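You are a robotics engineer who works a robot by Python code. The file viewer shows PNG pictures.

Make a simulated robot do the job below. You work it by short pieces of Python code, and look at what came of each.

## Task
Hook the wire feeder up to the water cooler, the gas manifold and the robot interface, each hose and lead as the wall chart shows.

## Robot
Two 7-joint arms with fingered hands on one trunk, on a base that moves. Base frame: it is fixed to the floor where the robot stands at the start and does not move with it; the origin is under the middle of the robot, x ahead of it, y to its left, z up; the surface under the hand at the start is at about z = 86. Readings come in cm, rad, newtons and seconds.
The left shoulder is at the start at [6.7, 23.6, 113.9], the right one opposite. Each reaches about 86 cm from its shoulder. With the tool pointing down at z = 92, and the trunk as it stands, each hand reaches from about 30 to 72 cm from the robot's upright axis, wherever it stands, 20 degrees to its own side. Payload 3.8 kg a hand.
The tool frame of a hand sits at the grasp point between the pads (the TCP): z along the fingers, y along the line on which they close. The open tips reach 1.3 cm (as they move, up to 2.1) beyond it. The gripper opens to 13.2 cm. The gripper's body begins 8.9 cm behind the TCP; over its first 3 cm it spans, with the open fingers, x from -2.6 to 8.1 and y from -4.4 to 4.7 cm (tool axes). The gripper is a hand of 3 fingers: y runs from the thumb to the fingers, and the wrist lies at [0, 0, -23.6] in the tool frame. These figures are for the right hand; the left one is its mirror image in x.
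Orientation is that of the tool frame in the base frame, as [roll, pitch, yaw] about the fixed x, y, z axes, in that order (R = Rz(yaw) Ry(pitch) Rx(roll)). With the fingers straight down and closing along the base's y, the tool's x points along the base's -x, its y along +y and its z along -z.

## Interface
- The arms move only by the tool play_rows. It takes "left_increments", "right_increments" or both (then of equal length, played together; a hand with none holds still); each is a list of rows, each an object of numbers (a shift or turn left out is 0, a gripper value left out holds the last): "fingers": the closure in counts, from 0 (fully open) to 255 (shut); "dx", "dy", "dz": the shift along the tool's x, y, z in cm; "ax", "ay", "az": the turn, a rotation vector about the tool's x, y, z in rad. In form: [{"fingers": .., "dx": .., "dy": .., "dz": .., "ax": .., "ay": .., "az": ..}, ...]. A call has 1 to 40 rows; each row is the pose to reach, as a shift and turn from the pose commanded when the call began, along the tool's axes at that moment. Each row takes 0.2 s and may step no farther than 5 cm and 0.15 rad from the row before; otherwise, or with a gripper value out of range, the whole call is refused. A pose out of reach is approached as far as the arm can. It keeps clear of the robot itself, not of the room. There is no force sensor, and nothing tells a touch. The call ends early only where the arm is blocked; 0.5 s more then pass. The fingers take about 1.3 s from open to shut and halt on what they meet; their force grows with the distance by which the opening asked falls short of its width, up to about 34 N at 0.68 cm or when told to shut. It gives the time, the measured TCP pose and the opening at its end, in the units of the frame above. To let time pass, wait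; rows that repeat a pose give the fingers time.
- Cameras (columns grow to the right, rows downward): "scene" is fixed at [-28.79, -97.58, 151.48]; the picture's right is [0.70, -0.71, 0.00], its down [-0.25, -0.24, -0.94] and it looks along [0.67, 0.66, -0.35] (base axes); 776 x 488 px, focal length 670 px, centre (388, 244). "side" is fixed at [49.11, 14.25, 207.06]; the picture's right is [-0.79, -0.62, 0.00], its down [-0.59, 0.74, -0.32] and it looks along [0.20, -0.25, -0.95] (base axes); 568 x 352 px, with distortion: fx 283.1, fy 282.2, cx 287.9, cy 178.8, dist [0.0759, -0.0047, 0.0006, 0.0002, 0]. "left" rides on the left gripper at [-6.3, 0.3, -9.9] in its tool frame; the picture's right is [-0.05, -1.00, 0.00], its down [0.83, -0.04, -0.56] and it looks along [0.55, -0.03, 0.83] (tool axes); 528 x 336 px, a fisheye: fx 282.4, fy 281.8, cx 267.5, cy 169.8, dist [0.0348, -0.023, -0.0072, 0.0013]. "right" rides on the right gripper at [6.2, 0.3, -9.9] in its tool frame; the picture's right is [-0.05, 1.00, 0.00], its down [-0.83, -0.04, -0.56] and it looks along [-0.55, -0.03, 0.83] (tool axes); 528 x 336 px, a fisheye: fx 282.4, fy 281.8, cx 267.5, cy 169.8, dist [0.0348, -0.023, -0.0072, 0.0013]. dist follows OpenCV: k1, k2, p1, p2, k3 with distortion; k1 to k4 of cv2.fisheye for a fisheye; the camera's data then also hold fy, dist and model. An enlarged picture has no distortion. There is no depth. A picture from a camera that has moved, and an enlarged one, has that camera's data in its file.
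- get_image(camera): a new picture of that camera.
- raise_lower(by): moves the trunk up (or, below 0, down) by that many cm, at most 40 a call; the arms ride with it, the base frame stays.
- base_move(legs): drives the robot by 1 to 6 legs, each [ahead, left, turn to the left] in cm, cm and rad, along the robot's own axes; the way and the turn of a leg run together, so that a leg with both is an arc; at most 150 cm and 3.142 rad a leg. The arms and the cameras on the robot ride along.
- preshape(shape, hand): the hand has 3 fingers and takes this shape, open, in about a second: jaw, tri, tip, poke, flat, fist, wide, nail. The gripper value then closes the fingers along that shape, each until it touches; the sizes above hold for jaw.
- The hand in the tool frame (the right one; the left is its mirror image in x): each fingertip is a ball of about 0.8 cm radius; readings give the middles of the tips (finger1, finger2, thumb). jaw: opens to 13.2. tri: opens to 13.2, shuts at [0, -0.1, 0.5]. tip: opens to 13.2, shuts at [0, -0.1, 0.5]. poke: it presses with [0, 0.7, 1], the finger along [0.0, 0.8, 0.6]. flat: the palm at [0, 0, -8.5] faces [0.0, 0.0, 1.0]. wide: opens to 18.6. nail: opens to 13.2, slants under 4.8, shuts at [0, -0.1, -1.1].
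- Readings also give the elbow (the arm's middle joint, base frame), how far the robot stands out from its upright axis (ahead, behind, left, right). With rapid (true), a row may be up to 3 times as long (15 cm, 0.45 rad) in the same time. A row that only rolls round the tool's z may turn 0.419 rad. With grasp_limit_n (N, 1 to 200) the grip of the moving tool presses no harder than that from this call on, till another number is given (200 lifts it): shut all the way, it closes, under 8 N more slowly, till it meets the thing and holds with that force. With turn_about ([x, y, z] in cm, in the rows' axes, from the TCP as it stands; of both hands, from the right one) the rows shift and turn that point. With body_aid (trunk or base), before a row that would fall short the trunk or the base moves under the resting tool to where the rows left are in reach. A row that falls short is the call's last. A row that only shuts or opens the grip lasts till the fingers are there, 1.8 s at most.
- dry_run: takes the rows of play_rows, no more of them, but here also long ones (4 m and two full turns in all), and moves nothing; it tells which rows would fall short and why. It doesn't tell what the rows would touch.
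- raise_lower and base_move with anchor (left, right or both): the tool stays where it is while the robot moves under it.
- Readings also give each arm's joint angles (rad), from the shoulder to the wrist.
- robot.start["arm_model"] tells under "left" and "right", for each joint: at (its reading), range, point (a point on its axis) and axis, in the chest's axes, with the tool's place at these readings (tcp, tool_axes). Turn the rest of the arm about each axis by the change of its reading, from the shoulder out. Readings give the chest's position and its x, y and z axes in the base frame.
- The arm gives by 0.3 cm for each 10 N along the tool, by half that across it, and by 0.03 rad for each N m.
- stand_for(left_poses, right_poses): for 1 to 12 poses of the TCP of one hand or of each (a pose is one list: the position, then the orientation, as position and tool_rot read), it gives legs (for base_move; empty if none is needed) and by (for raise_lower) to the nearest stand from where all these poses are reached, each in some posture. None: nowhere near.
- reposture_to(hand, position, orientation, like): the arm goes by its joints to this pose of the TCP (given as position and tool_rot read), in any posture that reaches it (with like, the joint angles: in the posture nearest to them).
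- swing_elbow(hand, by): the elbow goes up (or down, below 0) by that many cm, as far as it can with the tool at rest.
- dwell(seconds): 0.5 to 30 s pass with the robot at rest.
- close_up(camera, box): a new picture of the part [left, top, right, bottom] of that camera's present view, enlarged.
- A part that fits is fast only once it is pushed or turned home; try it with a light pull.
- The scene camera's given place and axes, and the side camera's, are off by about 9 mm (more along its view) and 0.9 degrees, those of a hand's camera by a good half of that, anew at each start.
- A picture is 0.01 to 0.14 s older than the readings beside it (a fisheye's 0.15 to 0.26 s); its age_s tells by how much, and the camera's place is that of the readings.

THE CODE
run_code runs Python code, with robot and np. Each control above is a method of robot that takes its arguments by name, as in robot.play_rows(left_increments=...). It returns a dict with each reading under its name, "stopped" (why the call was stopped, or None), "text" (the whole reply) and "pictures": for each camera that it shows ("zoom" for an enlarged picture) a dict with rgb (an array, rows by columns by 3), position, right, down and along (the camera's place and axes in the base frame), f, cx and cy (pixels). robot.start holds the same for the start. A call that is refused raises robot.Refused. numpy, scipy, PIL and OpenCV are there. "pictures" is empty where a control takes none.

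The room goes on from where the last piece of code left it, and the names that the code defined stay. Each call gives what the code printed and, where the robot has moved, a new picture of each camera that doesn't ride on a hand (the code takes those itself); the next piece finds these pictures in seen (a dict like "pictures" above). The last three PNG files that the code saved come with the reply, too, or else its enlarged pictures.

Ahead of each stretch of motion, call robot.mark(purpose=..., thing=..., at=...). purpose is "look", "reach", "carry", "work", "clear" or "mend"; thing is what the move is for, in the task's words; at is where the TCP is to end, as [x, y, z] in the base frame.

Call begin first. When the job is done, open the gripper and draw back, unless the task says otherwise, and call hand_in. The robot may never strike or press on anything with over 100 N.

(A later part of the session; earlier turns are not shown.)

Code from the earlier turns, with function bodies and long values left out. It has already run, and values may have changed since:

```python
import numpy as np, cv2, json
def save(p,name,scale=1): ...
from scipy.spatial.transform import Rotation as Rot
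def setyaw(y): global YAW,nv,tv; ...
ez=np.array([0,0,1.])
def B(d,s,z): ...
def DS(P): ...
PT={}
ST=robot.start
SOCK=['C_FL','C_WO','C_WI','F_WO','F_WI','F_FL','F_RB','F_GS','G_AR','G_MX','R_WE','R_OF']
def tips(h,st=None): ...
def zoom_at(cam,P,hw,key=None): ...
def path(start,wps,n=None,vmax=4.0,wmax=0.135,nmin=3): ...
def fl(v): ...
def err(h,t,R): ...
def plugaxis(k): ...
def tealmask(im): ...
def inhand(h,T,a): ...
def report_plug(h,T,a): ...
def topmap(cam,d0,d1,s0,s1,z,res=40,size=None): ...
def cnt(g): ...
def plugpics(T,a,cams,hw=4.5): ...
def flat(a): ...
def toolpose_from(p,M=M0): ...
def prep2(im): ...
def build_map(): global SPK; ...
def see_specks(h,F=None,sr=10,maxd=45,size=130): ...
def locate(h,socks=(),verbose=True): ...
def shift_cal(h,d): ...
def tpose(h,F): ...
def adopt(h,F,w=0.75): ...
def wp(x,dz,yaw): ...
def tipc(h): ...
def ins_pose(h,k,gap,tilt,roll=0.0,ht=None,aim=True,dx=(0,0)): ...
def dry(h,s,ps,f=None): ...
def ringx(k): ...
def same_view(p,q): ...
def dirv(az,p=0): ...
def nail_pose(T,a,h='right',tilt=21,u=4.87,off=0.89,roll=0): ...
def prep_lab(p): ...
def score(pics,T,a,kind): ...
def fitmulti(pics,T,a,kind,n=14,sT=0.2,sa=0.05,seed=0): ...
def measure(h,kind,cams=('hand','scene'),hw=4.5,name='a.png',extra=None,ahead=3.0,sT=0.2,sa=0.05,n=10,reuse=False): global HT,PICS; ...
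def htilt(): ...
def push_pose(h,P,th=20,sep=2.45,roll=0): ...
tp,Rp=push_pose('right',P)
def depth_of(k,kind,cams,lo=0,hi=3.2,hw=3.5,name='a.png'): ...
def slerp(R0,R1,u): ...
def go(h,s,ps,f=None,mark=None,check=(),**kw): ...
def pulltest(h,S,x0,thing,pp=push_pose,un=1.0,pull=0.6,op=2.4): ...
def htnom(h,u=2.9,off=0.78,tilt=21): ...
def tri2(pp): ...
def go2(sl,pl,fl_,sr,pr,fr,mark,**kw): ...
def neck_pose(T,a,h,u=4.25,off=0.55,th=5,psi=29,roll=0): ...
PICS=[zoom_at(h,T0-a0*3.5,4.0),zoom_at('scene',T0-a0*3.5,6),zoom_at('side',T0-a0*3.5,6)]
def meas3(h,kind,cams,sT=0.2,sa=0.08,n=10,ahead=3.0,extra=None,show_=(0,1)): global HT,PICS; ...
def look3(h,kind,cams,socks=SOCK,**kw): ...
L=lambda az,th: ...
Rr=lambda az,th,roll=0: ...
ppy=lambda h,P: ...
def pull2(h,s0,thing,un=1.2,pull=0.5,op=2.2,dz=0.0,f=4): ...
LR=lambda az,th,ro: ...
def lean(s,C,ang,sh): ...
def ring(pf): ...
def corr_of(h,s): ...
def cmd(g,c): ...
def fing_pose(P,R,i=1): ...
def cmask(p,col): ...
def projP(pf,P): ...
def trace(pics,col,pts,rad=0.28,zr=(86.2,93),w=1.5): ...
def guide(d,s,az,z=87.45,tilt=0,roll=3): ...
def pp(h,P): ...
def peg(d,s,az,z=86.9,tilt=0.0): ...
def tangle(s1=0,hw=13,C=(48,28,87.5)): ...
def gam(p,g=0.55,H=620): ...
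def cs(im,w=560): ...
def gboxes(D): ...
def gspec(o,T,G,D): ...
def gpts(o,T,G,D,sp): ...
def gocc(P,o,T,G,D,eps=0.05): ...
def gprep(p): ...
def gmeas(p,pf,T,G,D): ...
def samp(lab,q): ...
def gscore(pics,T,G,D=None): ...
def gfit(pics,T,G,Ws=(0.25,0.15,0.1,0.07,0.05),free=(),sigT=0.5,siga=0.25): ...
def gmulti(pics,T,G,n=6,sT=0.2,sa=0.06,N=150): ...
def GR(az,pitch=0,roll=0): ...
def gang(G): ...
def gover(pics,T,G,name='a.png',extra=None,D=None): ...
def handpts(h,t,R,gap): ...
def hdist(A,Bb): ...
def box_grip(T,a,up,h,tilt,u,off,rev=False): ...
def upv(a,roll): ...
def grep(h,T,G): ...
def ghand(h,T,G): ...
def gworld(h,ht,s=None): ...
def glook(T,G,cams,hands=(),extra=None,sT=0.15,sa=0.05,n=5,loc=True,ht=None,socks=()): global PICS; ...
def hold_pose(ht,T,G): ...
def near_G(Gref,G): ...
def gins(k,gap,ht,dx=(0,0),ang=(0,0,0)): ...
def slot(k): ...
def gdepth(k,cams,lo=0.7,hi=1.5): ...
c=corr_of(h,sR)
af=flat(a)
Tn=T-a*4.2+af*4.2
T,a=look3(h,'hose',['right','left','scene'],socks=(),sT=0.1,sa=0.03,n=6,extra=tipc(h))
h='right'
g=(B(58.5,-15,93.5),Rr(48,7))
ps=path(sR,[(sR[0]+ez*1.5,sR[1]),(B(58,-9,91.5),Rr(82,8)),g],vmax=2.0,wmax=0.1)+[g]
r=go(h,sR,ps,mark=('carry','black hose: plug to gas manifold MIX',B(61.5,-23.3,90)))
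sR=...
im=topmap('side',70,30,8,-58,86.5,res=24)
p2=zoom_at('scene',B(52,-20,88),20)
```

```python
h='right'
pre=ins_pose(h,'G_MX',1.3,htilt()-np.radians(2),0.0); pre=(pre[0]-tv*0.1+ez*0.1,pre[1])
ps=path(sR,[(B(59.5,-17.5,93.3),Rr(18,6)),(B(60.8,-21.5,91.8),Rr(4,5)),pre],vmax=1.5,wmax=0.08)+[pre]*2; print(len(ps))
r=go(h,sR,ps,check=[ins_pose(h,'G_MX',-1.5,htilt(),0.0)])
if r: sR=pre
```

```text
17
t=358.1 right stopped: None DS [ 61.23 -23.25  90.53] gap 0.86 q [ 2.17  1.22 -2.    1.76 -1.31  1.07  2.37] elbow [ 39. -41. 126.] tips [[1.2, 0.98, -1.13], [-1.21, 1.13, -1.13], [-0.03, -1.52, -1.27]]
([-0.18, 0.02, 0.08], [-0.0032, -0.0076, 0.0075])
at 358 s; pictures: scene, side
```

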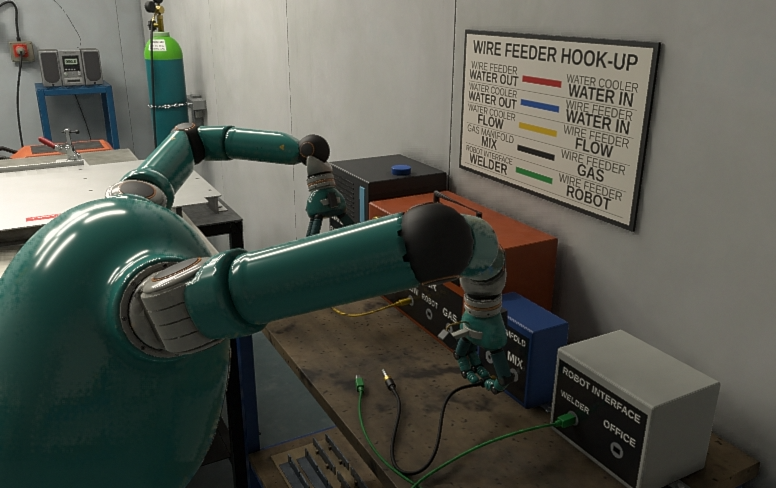

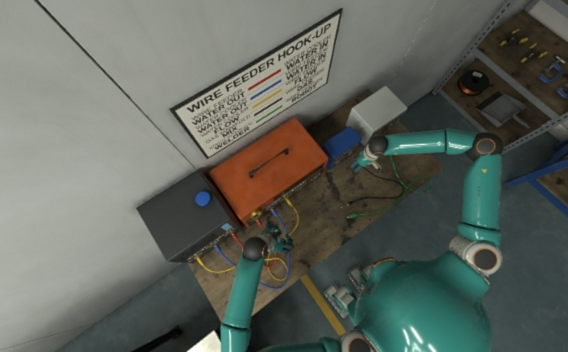

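```python
T,a=look3(h,'hose',['right','left','scene'],sT=0.25,sa=0.07,n=10,extra=ringx('G_MX'))
print('to socket',DS(PT['G_MX']-T).round(2))
im=topmap('side',70,30,8,-58,86.5,res=24); save(im,'c.png')
```

```text
picture - reading [ 0.09 -0.   -0.06] [-0.0012 -0.0006 -0.0006]
scores [175, 174, 172, 171, 171, 170] spread [0.0, 0.02, 0.04, 0.06, 0.05, 0.22]
tip [ 66.17 -23.35  91.19] az 0.3 pitch -1.3 | in hand [-4.9  -0.34 -0.27] tilt 6.2 yaw -2.6
   finger u 6.21 lateral 1.04 above 0.18   finger u 3.82 lateral 1.30 above 0.44   finger u 4.89 lateral -1.40 above 0.47
to socket [ 1.39  0.08 -0.19]
at 358 s; pictures: a.png, c.png
```

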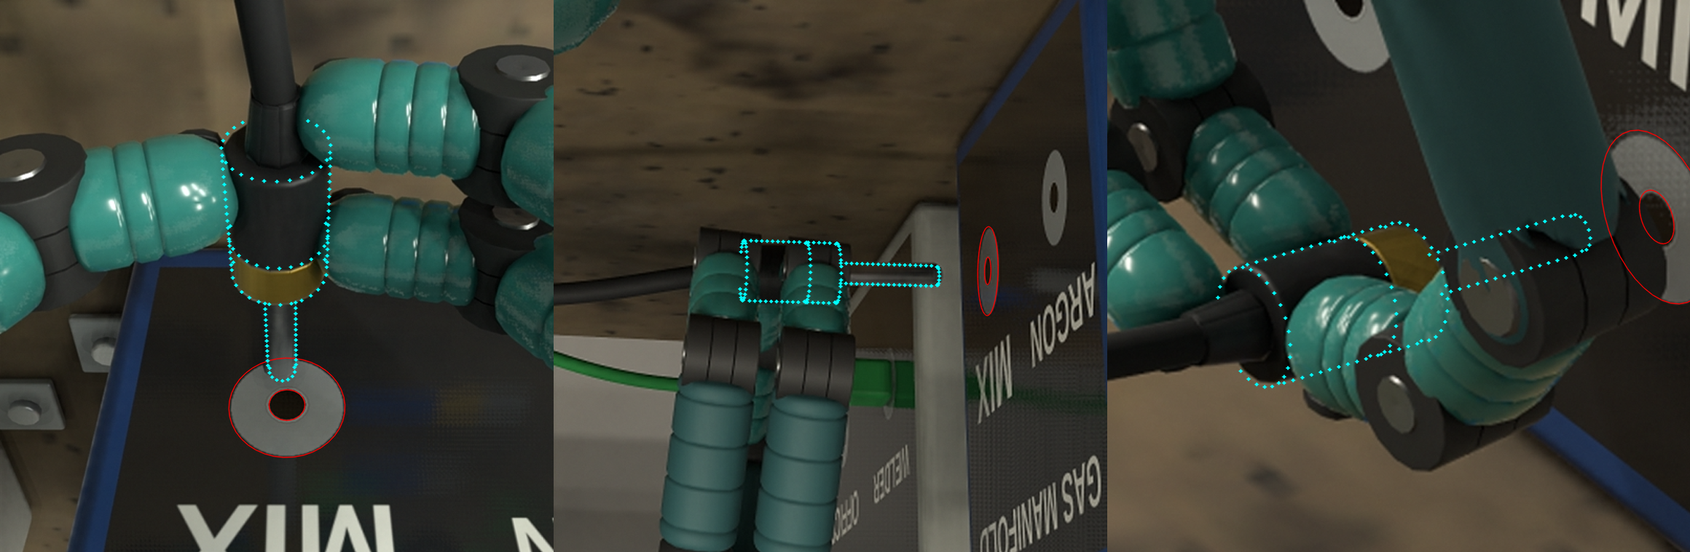

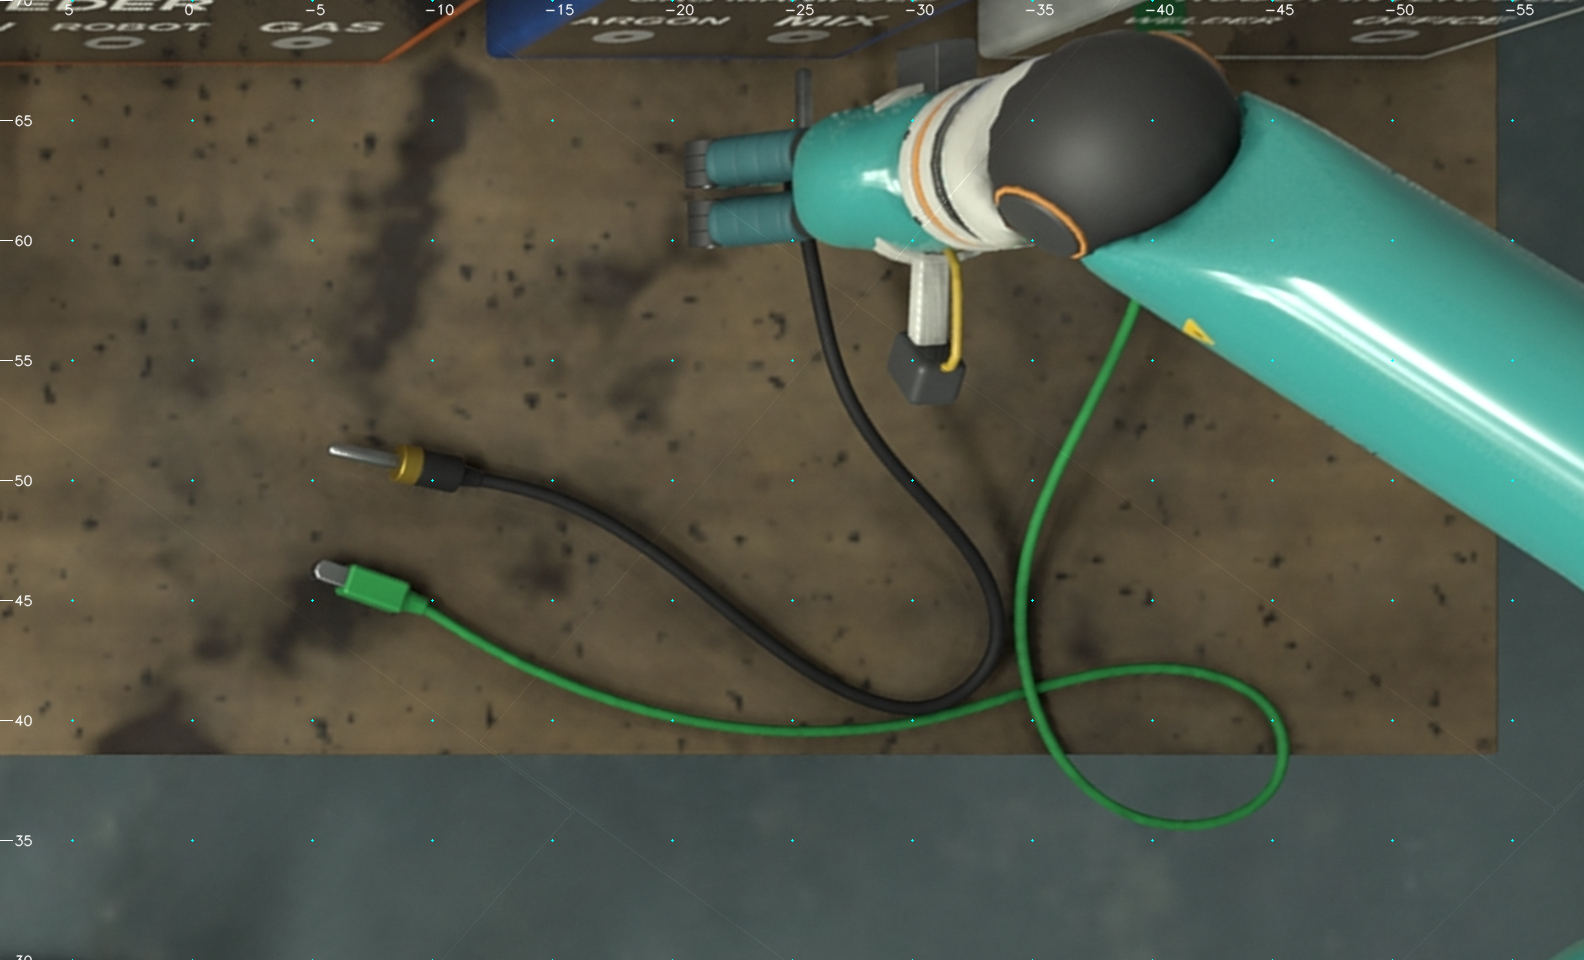

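```python
import inspect
r_=look3(h,'hose',['right','left','scene'],extra=ringx('G_MX'))
```

```text
picture - reading [ 0.02 -0.   -0.01] [-0.0013 -0.001  -0.0004]
scores [181, 175, 175, 173, 171, 170] spread [0.0, 0.08, 0.32, 0.08, 0.23, 0.34]
tip [ 66.28 -23.67  91.12] az -5.2 pitch -0.7 | in hand [-4.98 -0.67 -0.21] tilt 5.8 yaw -8.1
   finger u 6.41 lateral 0.75 above 0.29   finger u 4.05 lateral 1.23 above 0.52   finger u 4.86 lateral -1.54 above 0.58
at 358 s; pictures: a.png
```

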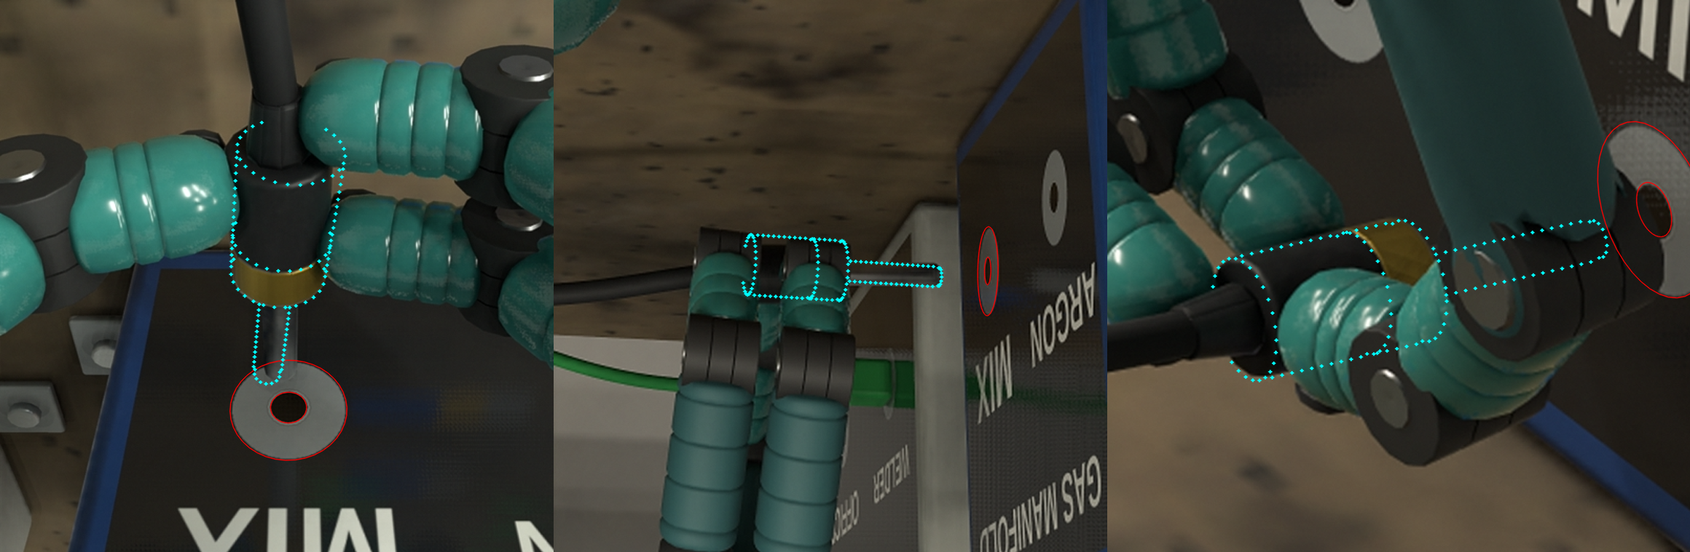

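```python
S=PT['G_MX']; T0=S-nv*1.39-tv*0.08+ez*0.19
HT=inhand(h,T0,nv)
T,a=look3(h,'hose',['right','left'],extra=ringx('G_MX'),sT=0.1,sa=0.03)
print(np.round([(S-T)@nv,(S-T)@tv,(S-T)[2]],2))
save(np.hstack([cv2.resize(p['rgb'],(800,800)) for p in PICS]),'b.png')
```

```text
picture - reading [0. 0. 0.] [-0.001  -0.0006 -0.0003]
scores [133, 133, 132, 131, 131, 131] spread [0.0, 0.07, 0.13, 0.1, 0.12, 0.14]
tip [ 66.28 -23.35  91.23] az 0.1 pitch 0.7 | in hand [-5.   -0.34 -0.31] tilt 4.2 yaw -2.8
   finger u 6.30 lateral 1.01 above 0.35   finger u 3.91 lateral 1.28 above 0.53   finger u 4.96 lateral -1.42 above 0.59
[ 1.27  0.08 -0.23]
at 358 s; pictures: a.png, b.png
```

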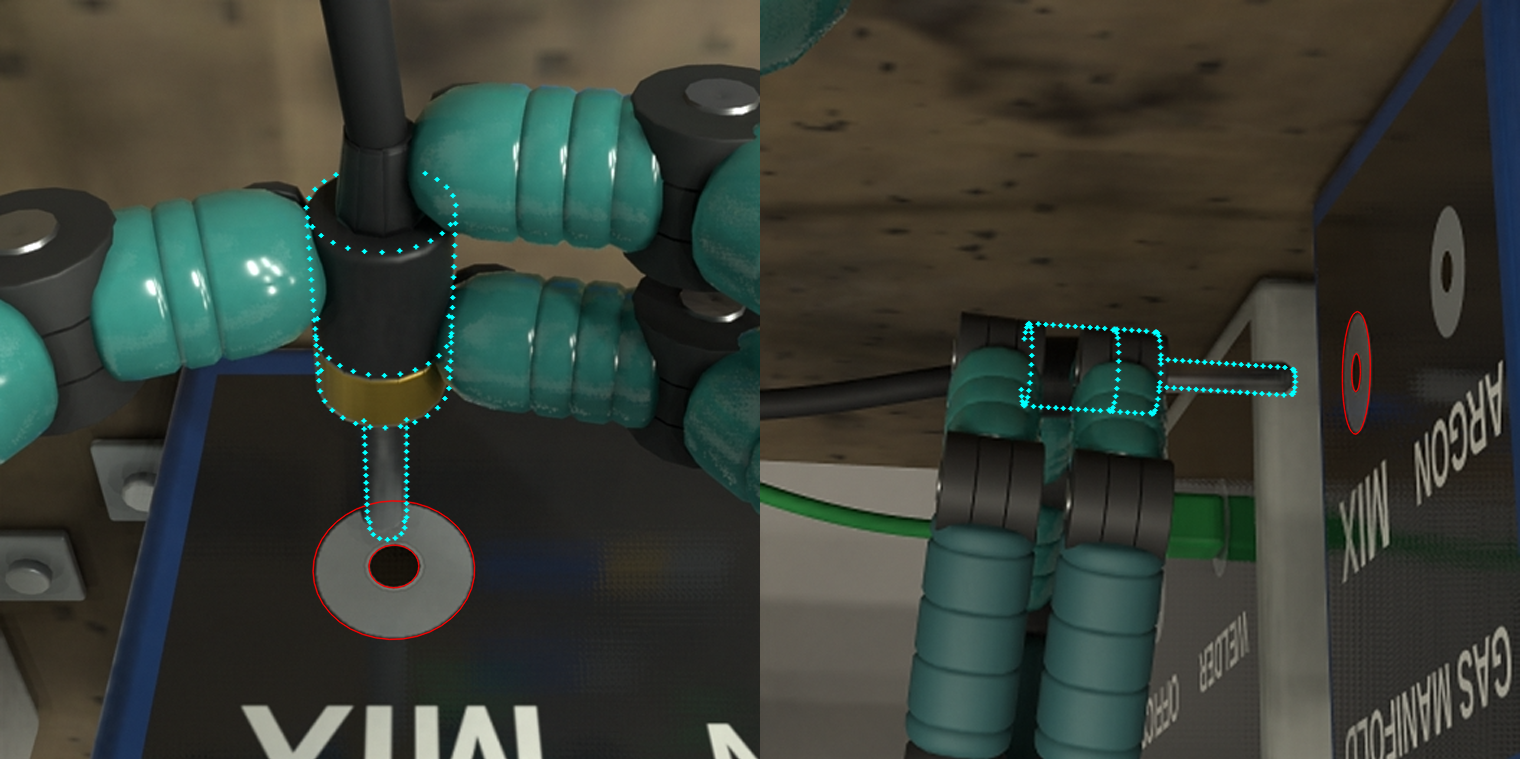

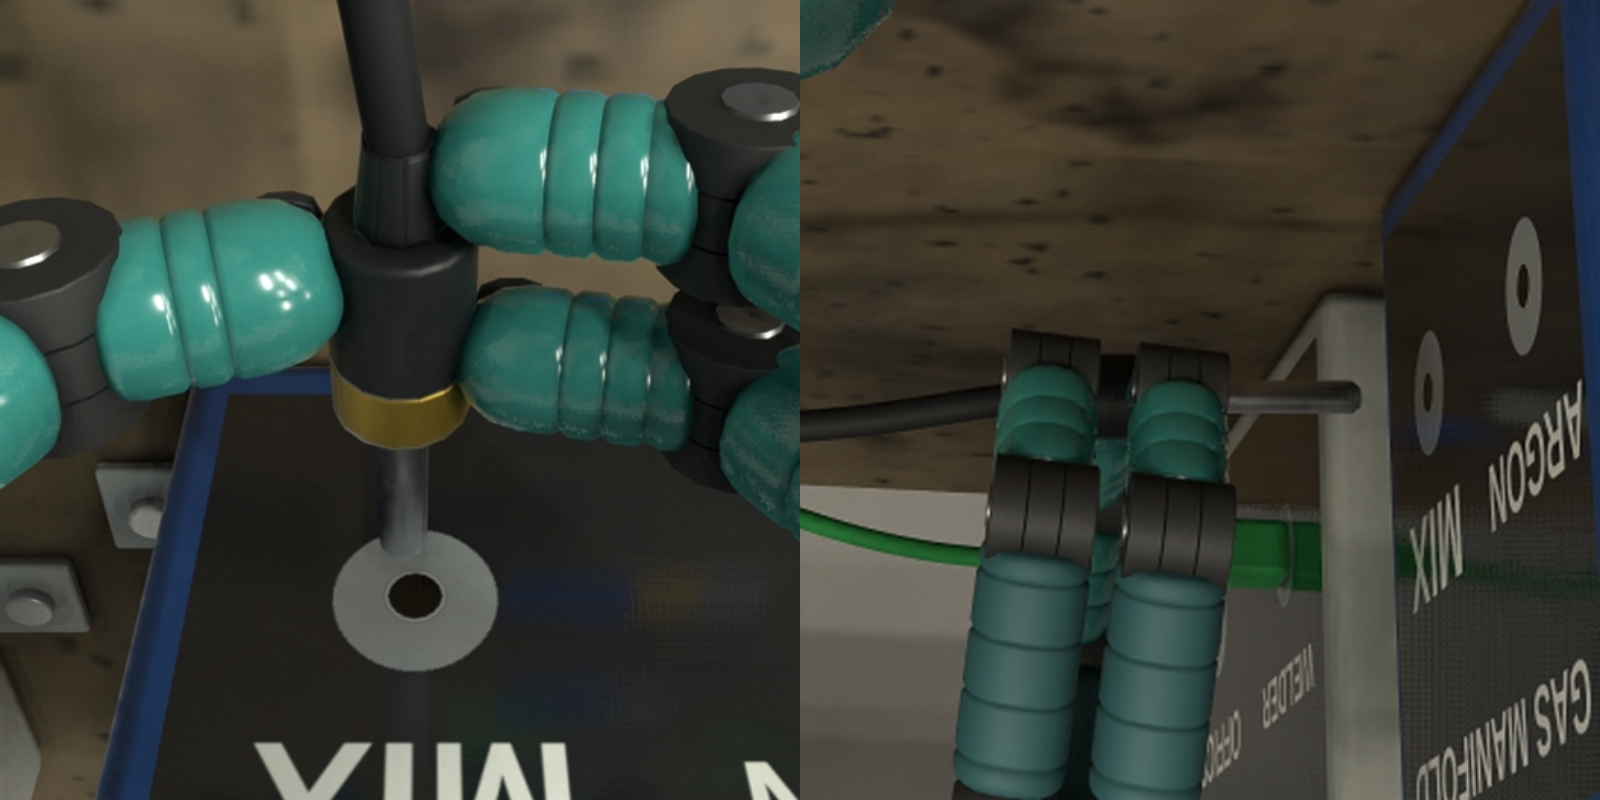

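```python
c=corr_of(h,sR); g=cmd(ins_pose(h,'G_MX',0.3,htilt(),0),c)
print(DS(g[0])-DS(sR[0]), Rot.from_matrix(g[1]@sR[1].T).as_rotvec())
ps=path(sR,[g],n=3) if False else None
```

```text
[ 0.95998665  0.08900013 -0.16742186] [ 0.00652504  0.01164343 -0.00096779]
at 358 s; pictures: none, as the robot has not moved
```

```python
ps=path(sR,[g],n=3); r=go(h,sR,ps,mark=('carry','black gas hose: plug to the manifold MIX socket')); 
if r: sR=ps[-1]
```

```text
t=359.0 right stopped: None DS [ 62.31 -23.03  90.33] gap 0.86 q [ 2.15  1.19 -1.98  1.69 -1.27  1.08  2.33] elbow [ 39. -41. 125.] tips [[1.2, 0.98, -1.13], [-1.21, 1.13, -1.13], [-0.03, -1.52, -1.27]]
([-0.06, 0.15, 0.05], [0.0041, -0.0032, -0.0007])
at 359 s; pictures: scene, side
```

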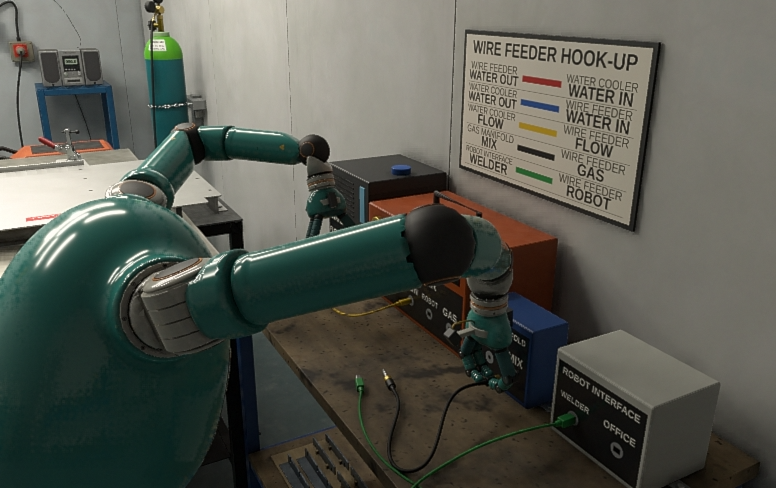

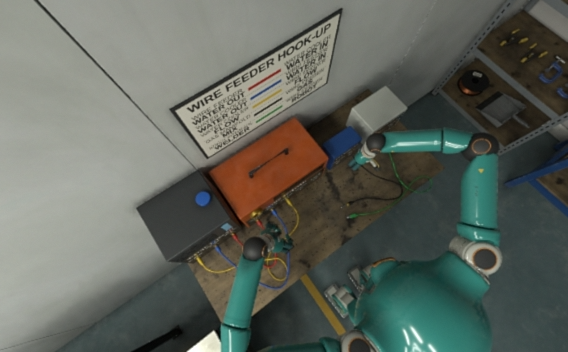

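```python
T,a=look3(h,'hose',['right','left'],extra=ringx('G_MX'),sT=0.1,sa=0.03)
print(np.round([(S-T)@nv,(S-T)@tv,(S-T)[2]],2))
```

```text
picture - reading [-0.11 -0.1  -0.02] [-0.0029 -0.0004  0.0007]
scores [144, 143, 143, 142, 141, 141] spread [0.0, 0.0, 0.03, 0.02, 0.03, 0.02]
tip [ 67.1  -23.3   90.95] az -0.7 pitch -1.7 | in hand [-4.89 -0.39 -0.3 ] tilt 5.7 yaw -3.1
   finger u 6.21 lateral 1.03 above 0.22   finger u 3.82 lateral 1.31 above 0.45   finger u 4.87 lateral -1.40 above 0.49
[0.45 0.04 0.05]
at 359 s; pictures: a.png
```

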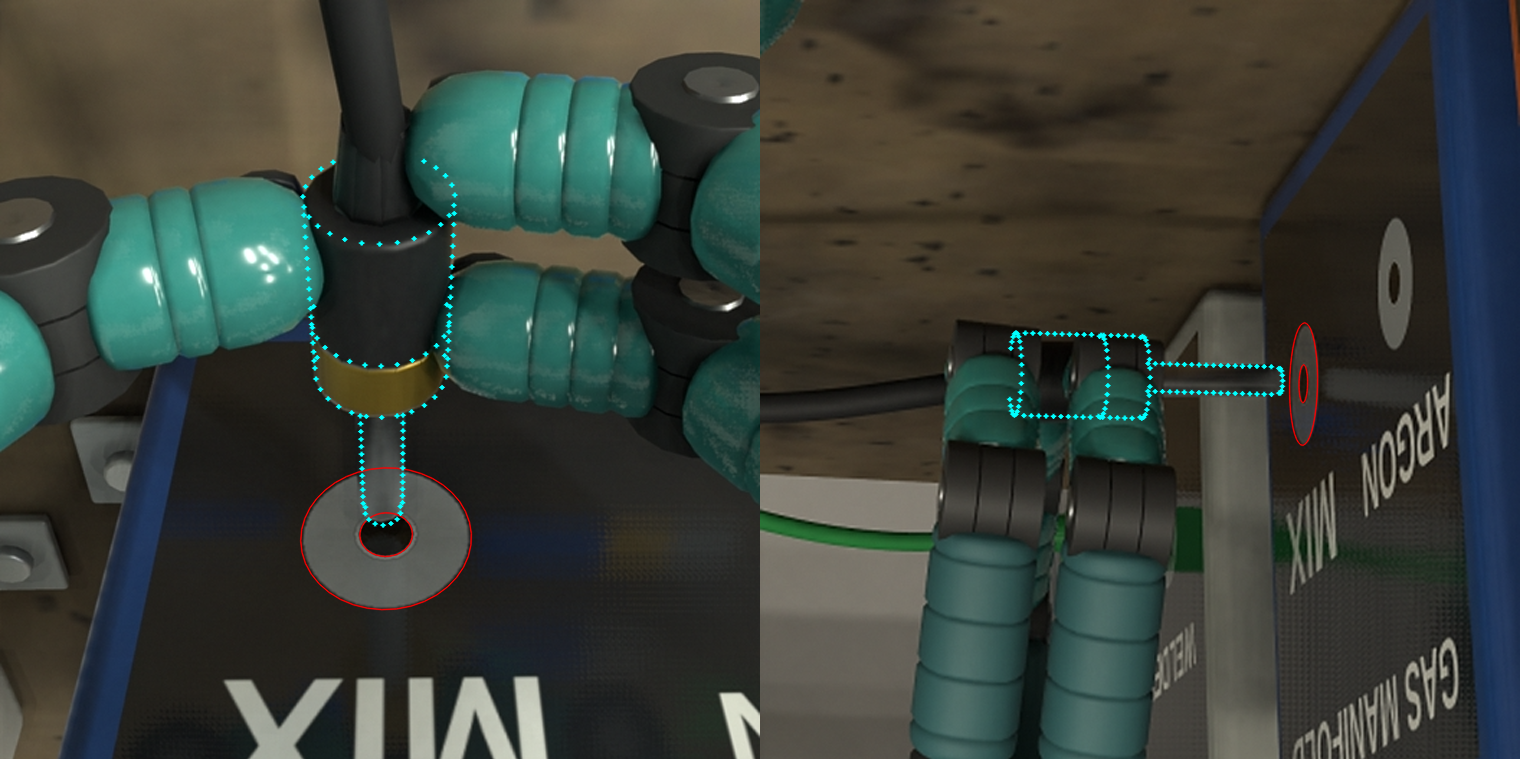

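```python
ps=[(sR[0]+nv*x+tv*0.04*min(1,x/0.4)+ez*0.04*min(1,x/0.4),sR[1]) for x in (0.2,0.45,0.7,1.0,1.3,1.6,1.8)]
r=go(h,sR,ps,mark=('work','black gas hose: slide the plug into the manifold MIX socket'))
if r: sR=ps[-1]
```

```text
t=360.9 right stopped: None DS [ 63.99 -23.07  90.31] gap 0.86 q [ 2.13  1.15 -1.97  1.6  -1.25  1.1   2.28] elbow [ 40. -39. 125.] tips [[1.2, 0.98, -1.13], [-1.21, 1.13, -1.13], [-0.03, -1.52, -1.27]]
([-0.18, 0.07, -0.01], [-0.0082, 0.0013, 0.0025])
at 361 s; pictures: scene, side
```

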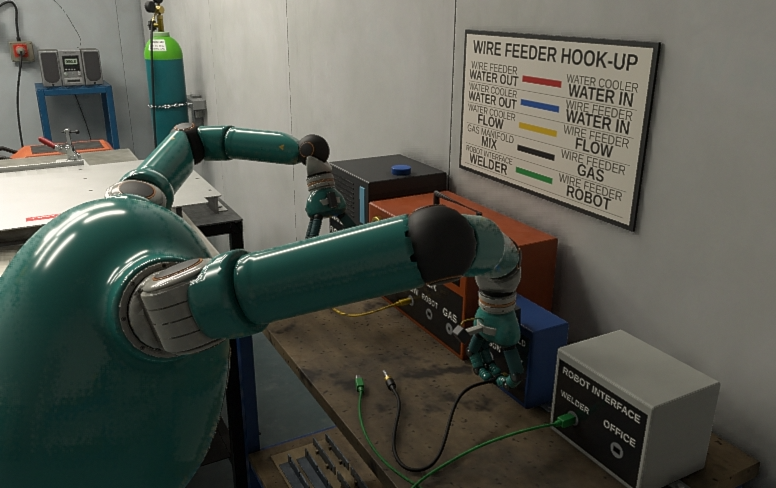

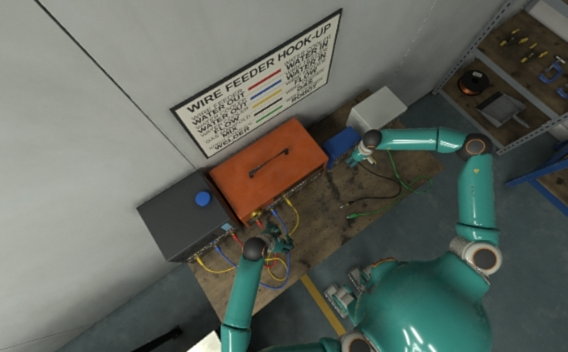

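```python
F=locate(h,socks=SOCK,verbose=False); adopt(h,F); locate('left',verbose=False)
x=depth_of('G_MX','hose',['right','left'],0,2.9)
tp=tips(ST,h); print([np.round([(p-S)@nv,(p-S)@tv,(p-S)[2]],2) for p in tp])
```

```text
picture - reading [-0.12 -0.1  -0.06] [ 0.     -0.0007  0.0006]
right depth 1.18 score 69
left depth 2.50 score 62
depth 2.00 of 2.87
Traceback (most recent call last):
  File "code323", line 3, in <module>
    tp=tips(ST,h); print([np.round([(p-S)@nv,(p-S)@tv,(p-S)[2]],2) for p in tp])
  File "code20", line 3, in tips
    st=st or ST; t,R=pose(st,h); return [t+R@np.array(v) for v in st[h+'_fingertips']]
                     ~~~~^^^^^^
  File "code14", line 3, in pose
    def pose(st,h): return np.array(st[h+'_position'],float),Rot.from_euler('xyz',st[h+'_tool_rot']).as_matrix()
                                       ~^~~~~~~~~~~~
TypeError: unsupported operand type(s) for +: 'dict' and 'str'
at 361 s; pictures: a.png
```

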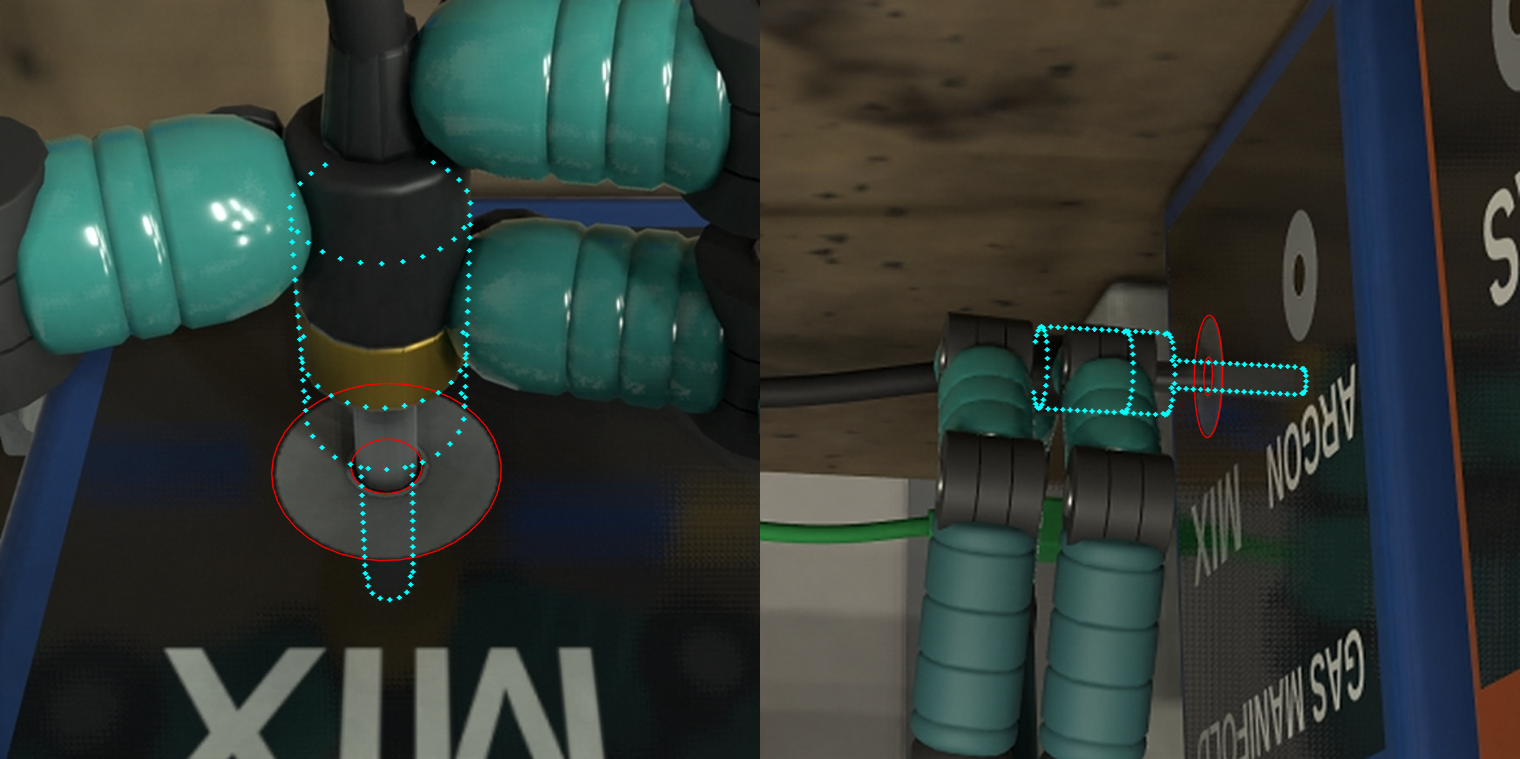

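```python
import linecache
ks=sorted([k for k in linecache.cache if k.startswith('code')],key=lambda k:int(k[4:]) if k[4:].isdigit() else 0)
print(len(ks),ks[-3:])
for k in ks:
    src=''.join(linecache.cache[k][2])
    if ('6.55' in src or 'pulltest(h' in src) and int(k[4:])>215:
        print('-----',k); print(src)
```

```text
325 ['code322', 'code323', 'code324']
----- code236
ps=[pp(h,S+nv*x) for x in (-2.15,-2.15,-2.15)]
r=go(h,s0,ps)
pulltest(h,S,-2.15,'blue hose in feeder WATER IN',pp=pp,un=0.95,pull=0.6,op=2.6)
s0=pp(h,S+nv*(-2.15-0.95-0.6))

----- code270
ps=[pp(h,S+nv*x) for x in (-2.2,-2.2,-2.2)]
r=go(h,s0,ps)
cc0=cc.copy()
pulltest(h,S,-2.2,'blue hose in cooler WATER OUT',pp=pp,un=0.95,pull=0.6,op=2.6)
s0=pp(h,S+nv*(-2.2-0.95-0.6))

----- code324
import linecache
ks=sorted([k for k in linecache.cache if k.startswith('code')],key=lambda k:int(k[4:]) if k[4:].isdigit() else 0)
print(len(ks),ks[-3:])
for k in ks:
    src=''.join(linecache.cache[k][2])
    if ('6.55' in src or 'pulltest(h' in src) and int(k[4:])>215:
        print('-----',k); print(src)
at 361 s; pictures: none, as the robot has not moved
```

```python
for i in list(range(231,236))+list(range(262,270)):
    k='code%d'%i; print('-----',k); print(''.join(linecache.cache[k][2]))
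tp=tips(h); print([np.round([(p-S)@nv,(p-S)@tv,(p-S)[2]],2) for p in tp])
```

```text
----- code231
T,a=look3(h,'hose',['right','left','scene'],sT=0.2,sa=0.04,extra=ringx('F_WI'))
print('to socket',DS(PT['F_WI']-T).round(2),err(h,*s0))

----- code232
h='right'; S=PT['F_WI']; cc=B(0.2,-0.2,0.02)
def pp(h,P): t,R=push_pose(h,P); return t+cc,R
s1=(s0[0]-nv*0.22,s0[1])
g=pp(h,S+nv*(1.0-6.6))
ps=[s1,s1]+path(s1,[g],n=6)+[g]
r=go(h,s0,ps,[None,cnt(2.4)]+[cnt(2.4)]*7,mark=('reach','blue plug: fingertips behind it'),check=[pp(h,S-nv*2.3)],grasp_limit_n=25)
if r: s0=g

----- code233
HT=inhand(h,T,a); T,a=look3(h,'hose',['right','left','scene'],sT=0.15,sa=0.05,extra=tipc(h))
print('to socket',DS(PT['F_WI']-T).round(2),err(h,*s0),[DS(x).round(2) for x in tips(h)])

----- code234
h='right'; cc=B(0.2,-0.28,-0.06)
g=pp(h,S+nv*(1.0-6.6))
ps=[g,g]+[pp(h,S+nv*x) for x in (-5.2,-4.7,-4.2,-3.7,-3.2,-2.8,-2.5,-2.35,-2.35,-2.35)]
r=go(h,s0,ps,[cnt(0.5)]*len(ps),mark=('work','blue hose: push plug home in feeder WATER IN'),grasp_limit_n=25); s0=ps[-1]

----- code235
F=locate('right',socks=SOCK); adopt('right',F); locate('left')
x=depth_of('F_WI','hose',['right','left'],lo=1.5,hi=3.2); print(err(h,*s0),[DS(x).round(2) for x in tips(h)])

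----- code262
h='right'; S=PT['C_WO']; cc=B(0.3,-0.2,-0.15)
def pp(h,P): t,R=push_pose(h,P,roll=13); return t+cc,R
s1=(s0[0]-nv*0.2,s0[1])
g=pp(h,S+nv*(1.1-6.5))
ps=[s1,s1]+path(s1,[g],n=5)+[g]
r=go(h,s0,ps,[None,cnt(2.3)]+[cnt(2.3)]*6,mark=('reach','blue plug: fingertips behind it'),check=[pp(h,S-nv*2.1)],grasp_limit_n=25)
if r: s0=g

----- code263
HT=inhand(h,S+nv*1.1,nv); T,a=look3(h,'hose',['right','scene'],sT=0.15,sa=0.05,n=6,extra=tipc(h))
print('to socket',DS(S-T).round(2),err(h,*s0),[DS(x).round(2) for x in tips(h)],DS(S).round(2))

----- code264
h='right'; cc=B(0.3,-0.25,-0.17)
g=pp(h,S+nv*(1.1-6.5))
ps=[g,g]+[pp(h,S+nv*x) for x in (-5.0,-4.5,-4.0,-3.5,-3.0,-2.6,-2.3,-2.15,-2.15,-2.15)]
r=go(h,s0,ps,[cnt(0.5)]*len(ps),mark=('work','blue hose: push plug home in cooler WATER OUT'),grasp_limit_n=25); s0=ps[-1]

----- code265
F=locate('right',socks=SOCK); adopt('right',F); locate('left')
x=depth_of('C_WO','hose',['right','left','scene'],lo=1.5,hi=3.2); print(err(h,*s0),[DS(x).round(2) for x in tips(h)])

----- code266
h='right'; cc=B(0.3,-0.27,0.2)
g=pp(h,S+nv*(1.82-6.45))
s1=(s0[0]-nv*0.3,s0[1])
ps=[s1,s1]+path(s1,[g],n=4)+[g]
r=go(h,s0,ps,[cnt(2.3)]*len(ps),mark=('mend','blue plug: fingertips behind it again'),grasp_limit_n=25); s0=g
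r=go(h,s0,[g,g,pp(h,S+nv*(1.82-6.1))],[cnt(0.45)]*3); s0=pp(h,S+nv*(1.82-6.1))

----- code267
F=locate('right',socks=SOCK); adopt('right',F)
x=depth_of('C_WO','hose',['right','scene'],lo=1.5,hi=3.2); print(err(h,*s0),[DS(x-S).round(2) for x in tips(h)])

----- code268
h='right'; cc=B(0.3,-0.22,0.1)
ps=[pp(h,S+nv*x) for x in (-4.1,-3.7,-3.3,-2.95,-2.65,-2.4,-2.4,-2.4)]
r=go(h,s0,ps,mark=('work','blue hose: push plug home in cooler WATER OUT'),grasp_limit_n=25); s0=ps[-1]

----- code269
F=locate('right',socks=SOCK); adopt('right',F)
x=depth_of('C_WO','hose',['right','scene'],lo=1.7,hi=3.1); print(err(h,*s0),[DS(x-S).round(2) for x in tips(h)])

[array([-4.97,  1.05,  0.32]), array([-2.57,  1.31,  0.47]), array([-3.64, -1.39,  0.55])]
at 361 s; pictures: none, as the robot has not moved
```

```python
h='right'; S=PT['G_MX']
c=corr_of(h,sR); print(DS(c[0]).round(2))
cc=B(0.15,DS(c[0])[1],DS(c[0])[2]+0.15); print(DS(cc))
def pp(h,P): t,R=push_pose(h,P); return t+cc,R
s1=(sR[0]-nv*0.2,sR[1])
g=pp(h,S+nv*(1.2-6.55))
ps=[s1,s1]+path(s1,[g],n=6)+[g]
r=go(h,sR,ps,[None,cnt(2.4)]+[cnt(2.4)]*7,mark=('reach','black plug: fingertips behind it'),check=[pp(h,S-nv*2.3)],grasp_limit_n=25)
if r: sR=g
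```

```text
[0.27 0.   0.06]
[0.15       0.00061911 0.2071599 ]
t=363.3 right stopped: None DS [ 62.23 -23.46  89.88] gap 2.39 q [ 2.16  1.31 -2.04  1.97 -1.72  0.89  2.21] elbow [ 37. -43. 126.] tips [[1.22, 2.0, -1.18], [-1.21, 2.05, -1.21], [0.04, -2.15, -1.26]]
([-0.01, 0.08, -0.07], [-0.0021, 0.0032, 0.0048])
at 363 s; pictures: scene, side
```

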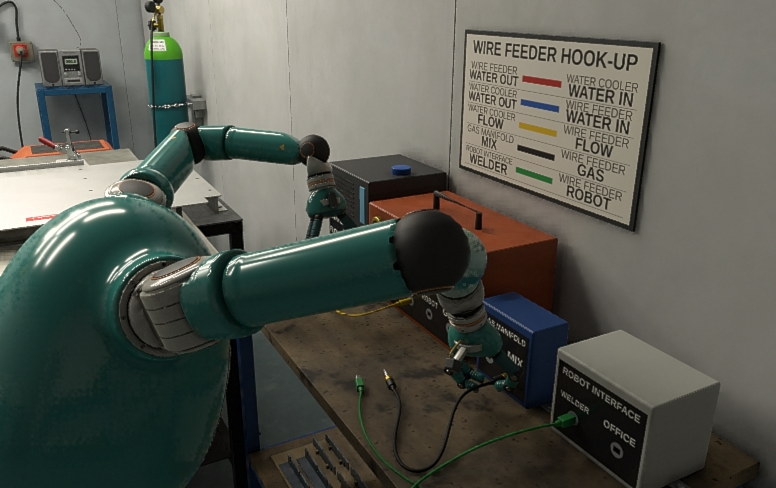

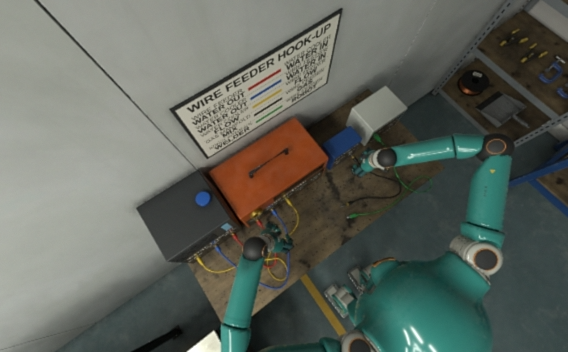

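```python
HT=inhand(h,S+nv*1.2,nv); T,a=look3(h,'hose',['right','left','scene'],sT=0.12,sa=0.04,n=6,extra=tipc(h))
print('to socket',DS(S-T).round(2),err(h,*sR),[DS(x-S).round(2) for x in tips(h)])
```

```text
picture - reading [ 0.01 -0.05  0.03] [ 0.0074  0.0028 -0.0137]
scores [283, 283, 283, 283, 282, 282] spread [0.0, 0.03, 0.03, 0.04, 0.03, 0.02]
tip [ 68.79 -23.2   90.96] az 0.6 pitch 1.1 | in hand [-5.82 -2.97  1.23] tilt 21.2 yaw -27.3
   finger u 8.89 lateral 0.89 above -0.45   finger u 6.91 lateral 1.85 above 0.22   finger u 6.03 lateral -1.95 above 0.55
to socket [-1.24 -0.07  0.04] ([0.0, 0.04, -0.05], [-0.0021, 0.0032, 0.0048]) [array([-7.64,  0.91, -0.68]), array([-5.69,  2.15,  0.06]), array([-4.78, -2.12,  0.44])]
at 363 s; pictures: a.png
```

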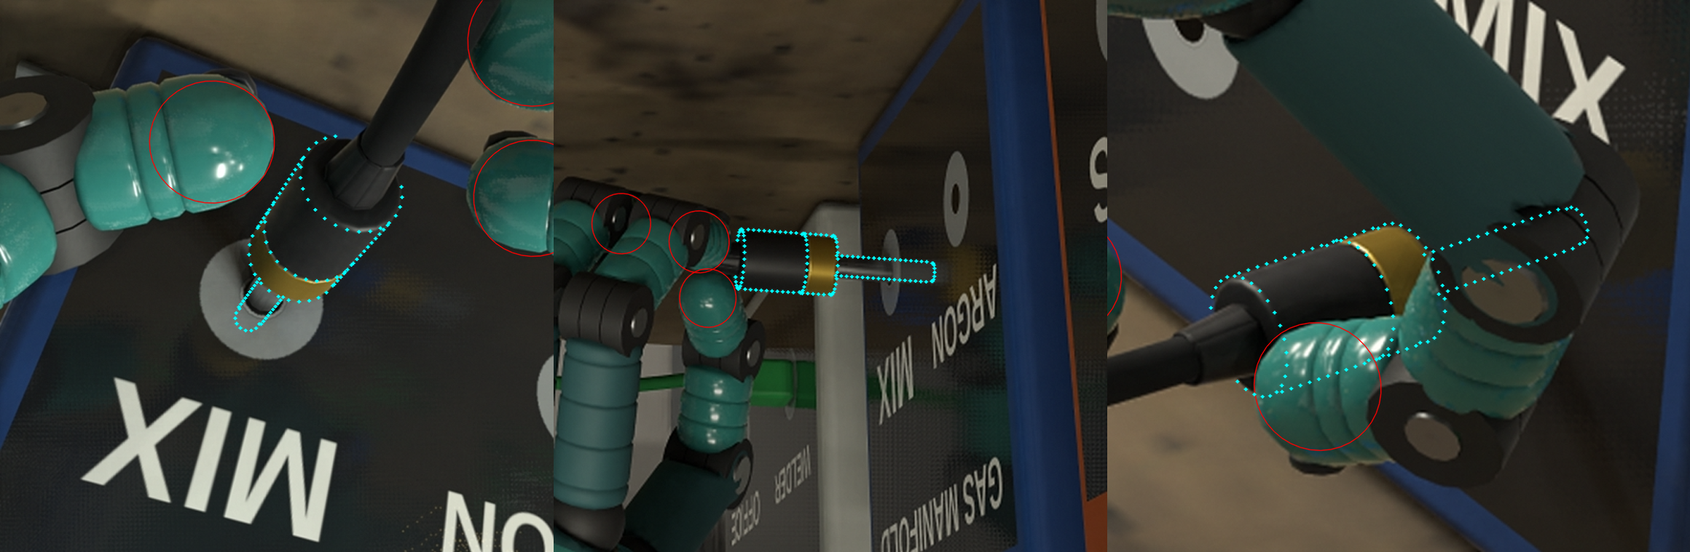

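```python
cc=B(0.15,0.03,0.17)
g=pp(h,S+nv*(1.2-6.55))
ps=[g,g]+[pp(h,S+nv*x) for x in (-5.0,-4.6,-4.15,-3.7,-3.2,-2.8,-2.5,-2.35,-2.35,-2.35)]
r=go(h,sR,ps,[cnt(0.5)]*len(ps),mark=('work','black gas hose: push plug home in manifold MIX'),grasp_limit_n=25)
if r: sR=ps[-1]
```

```text
t=367.1 right stopped: None DS [ 64.58 -23.59  89.91] gap 0.5 q [ 2.13  1.26 -2.01  1.86 -1.66  0.89  2.14] elbow [ 38. -42. 125.] tips [[1.1, 1.15, -1.18], [-1.22, 1.1, -1.11], [0.02, -1.04, -1.25]]
([-0.66, -0.08, -0.01], [-0.0018, 0.0045, -0.0049])
at 367 s; pictures: scene, side
```

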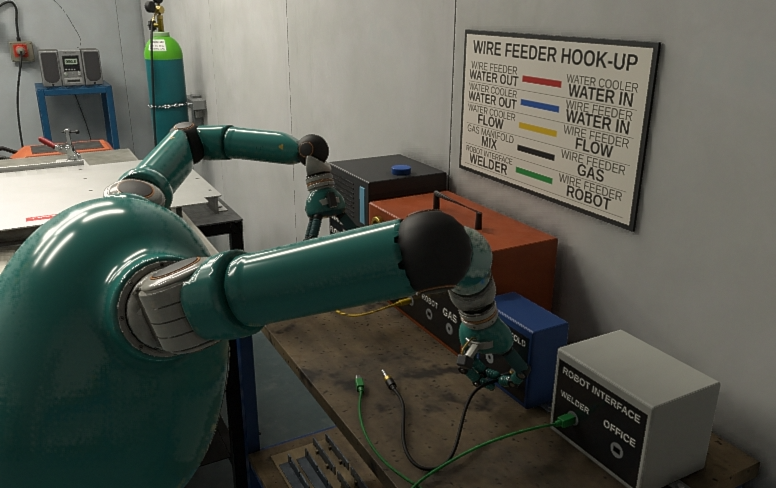

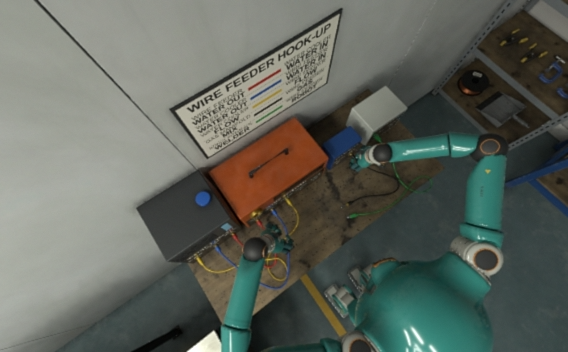

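```python
F=locate('right',socks=SOCK); adopt('right',F); locate('left')
x=depth_of('G_MX','hose',['right','left'],lo=1.5,hi=3.2); print(err(h,*sR),[DS(x-S).round(2) for x in tips(h)])
```

```text
located right specks 32 socks 1 inliers 28 med 0.97 corr [-0.1255, -0.0082, -0.0278, -0.0022, 0.001, -0.0011]
picture - reading [-0.15  0.03 -0.05] [-0.0021 -0.004   0.0027]
located left specks 80 socks 0 inliers 78 med 0.42 corr [-0.1462, -0.0752, 0.0105, -0.0023, 0.0011, -0.0009]
right depth 2.88 score 63
left depth 2.88 score 88
depth 2.88 of 2.87
([-0.77, -0.06, -0.04], [-0.0018, 0.0045, -0.0049]) [array([-4.91,  0.17, -0.52]), array([-2.96,  1.26,  0.1 ]), array([-3.05, -1.21,  0.23])]
at 367 s; pictures: a.png
```

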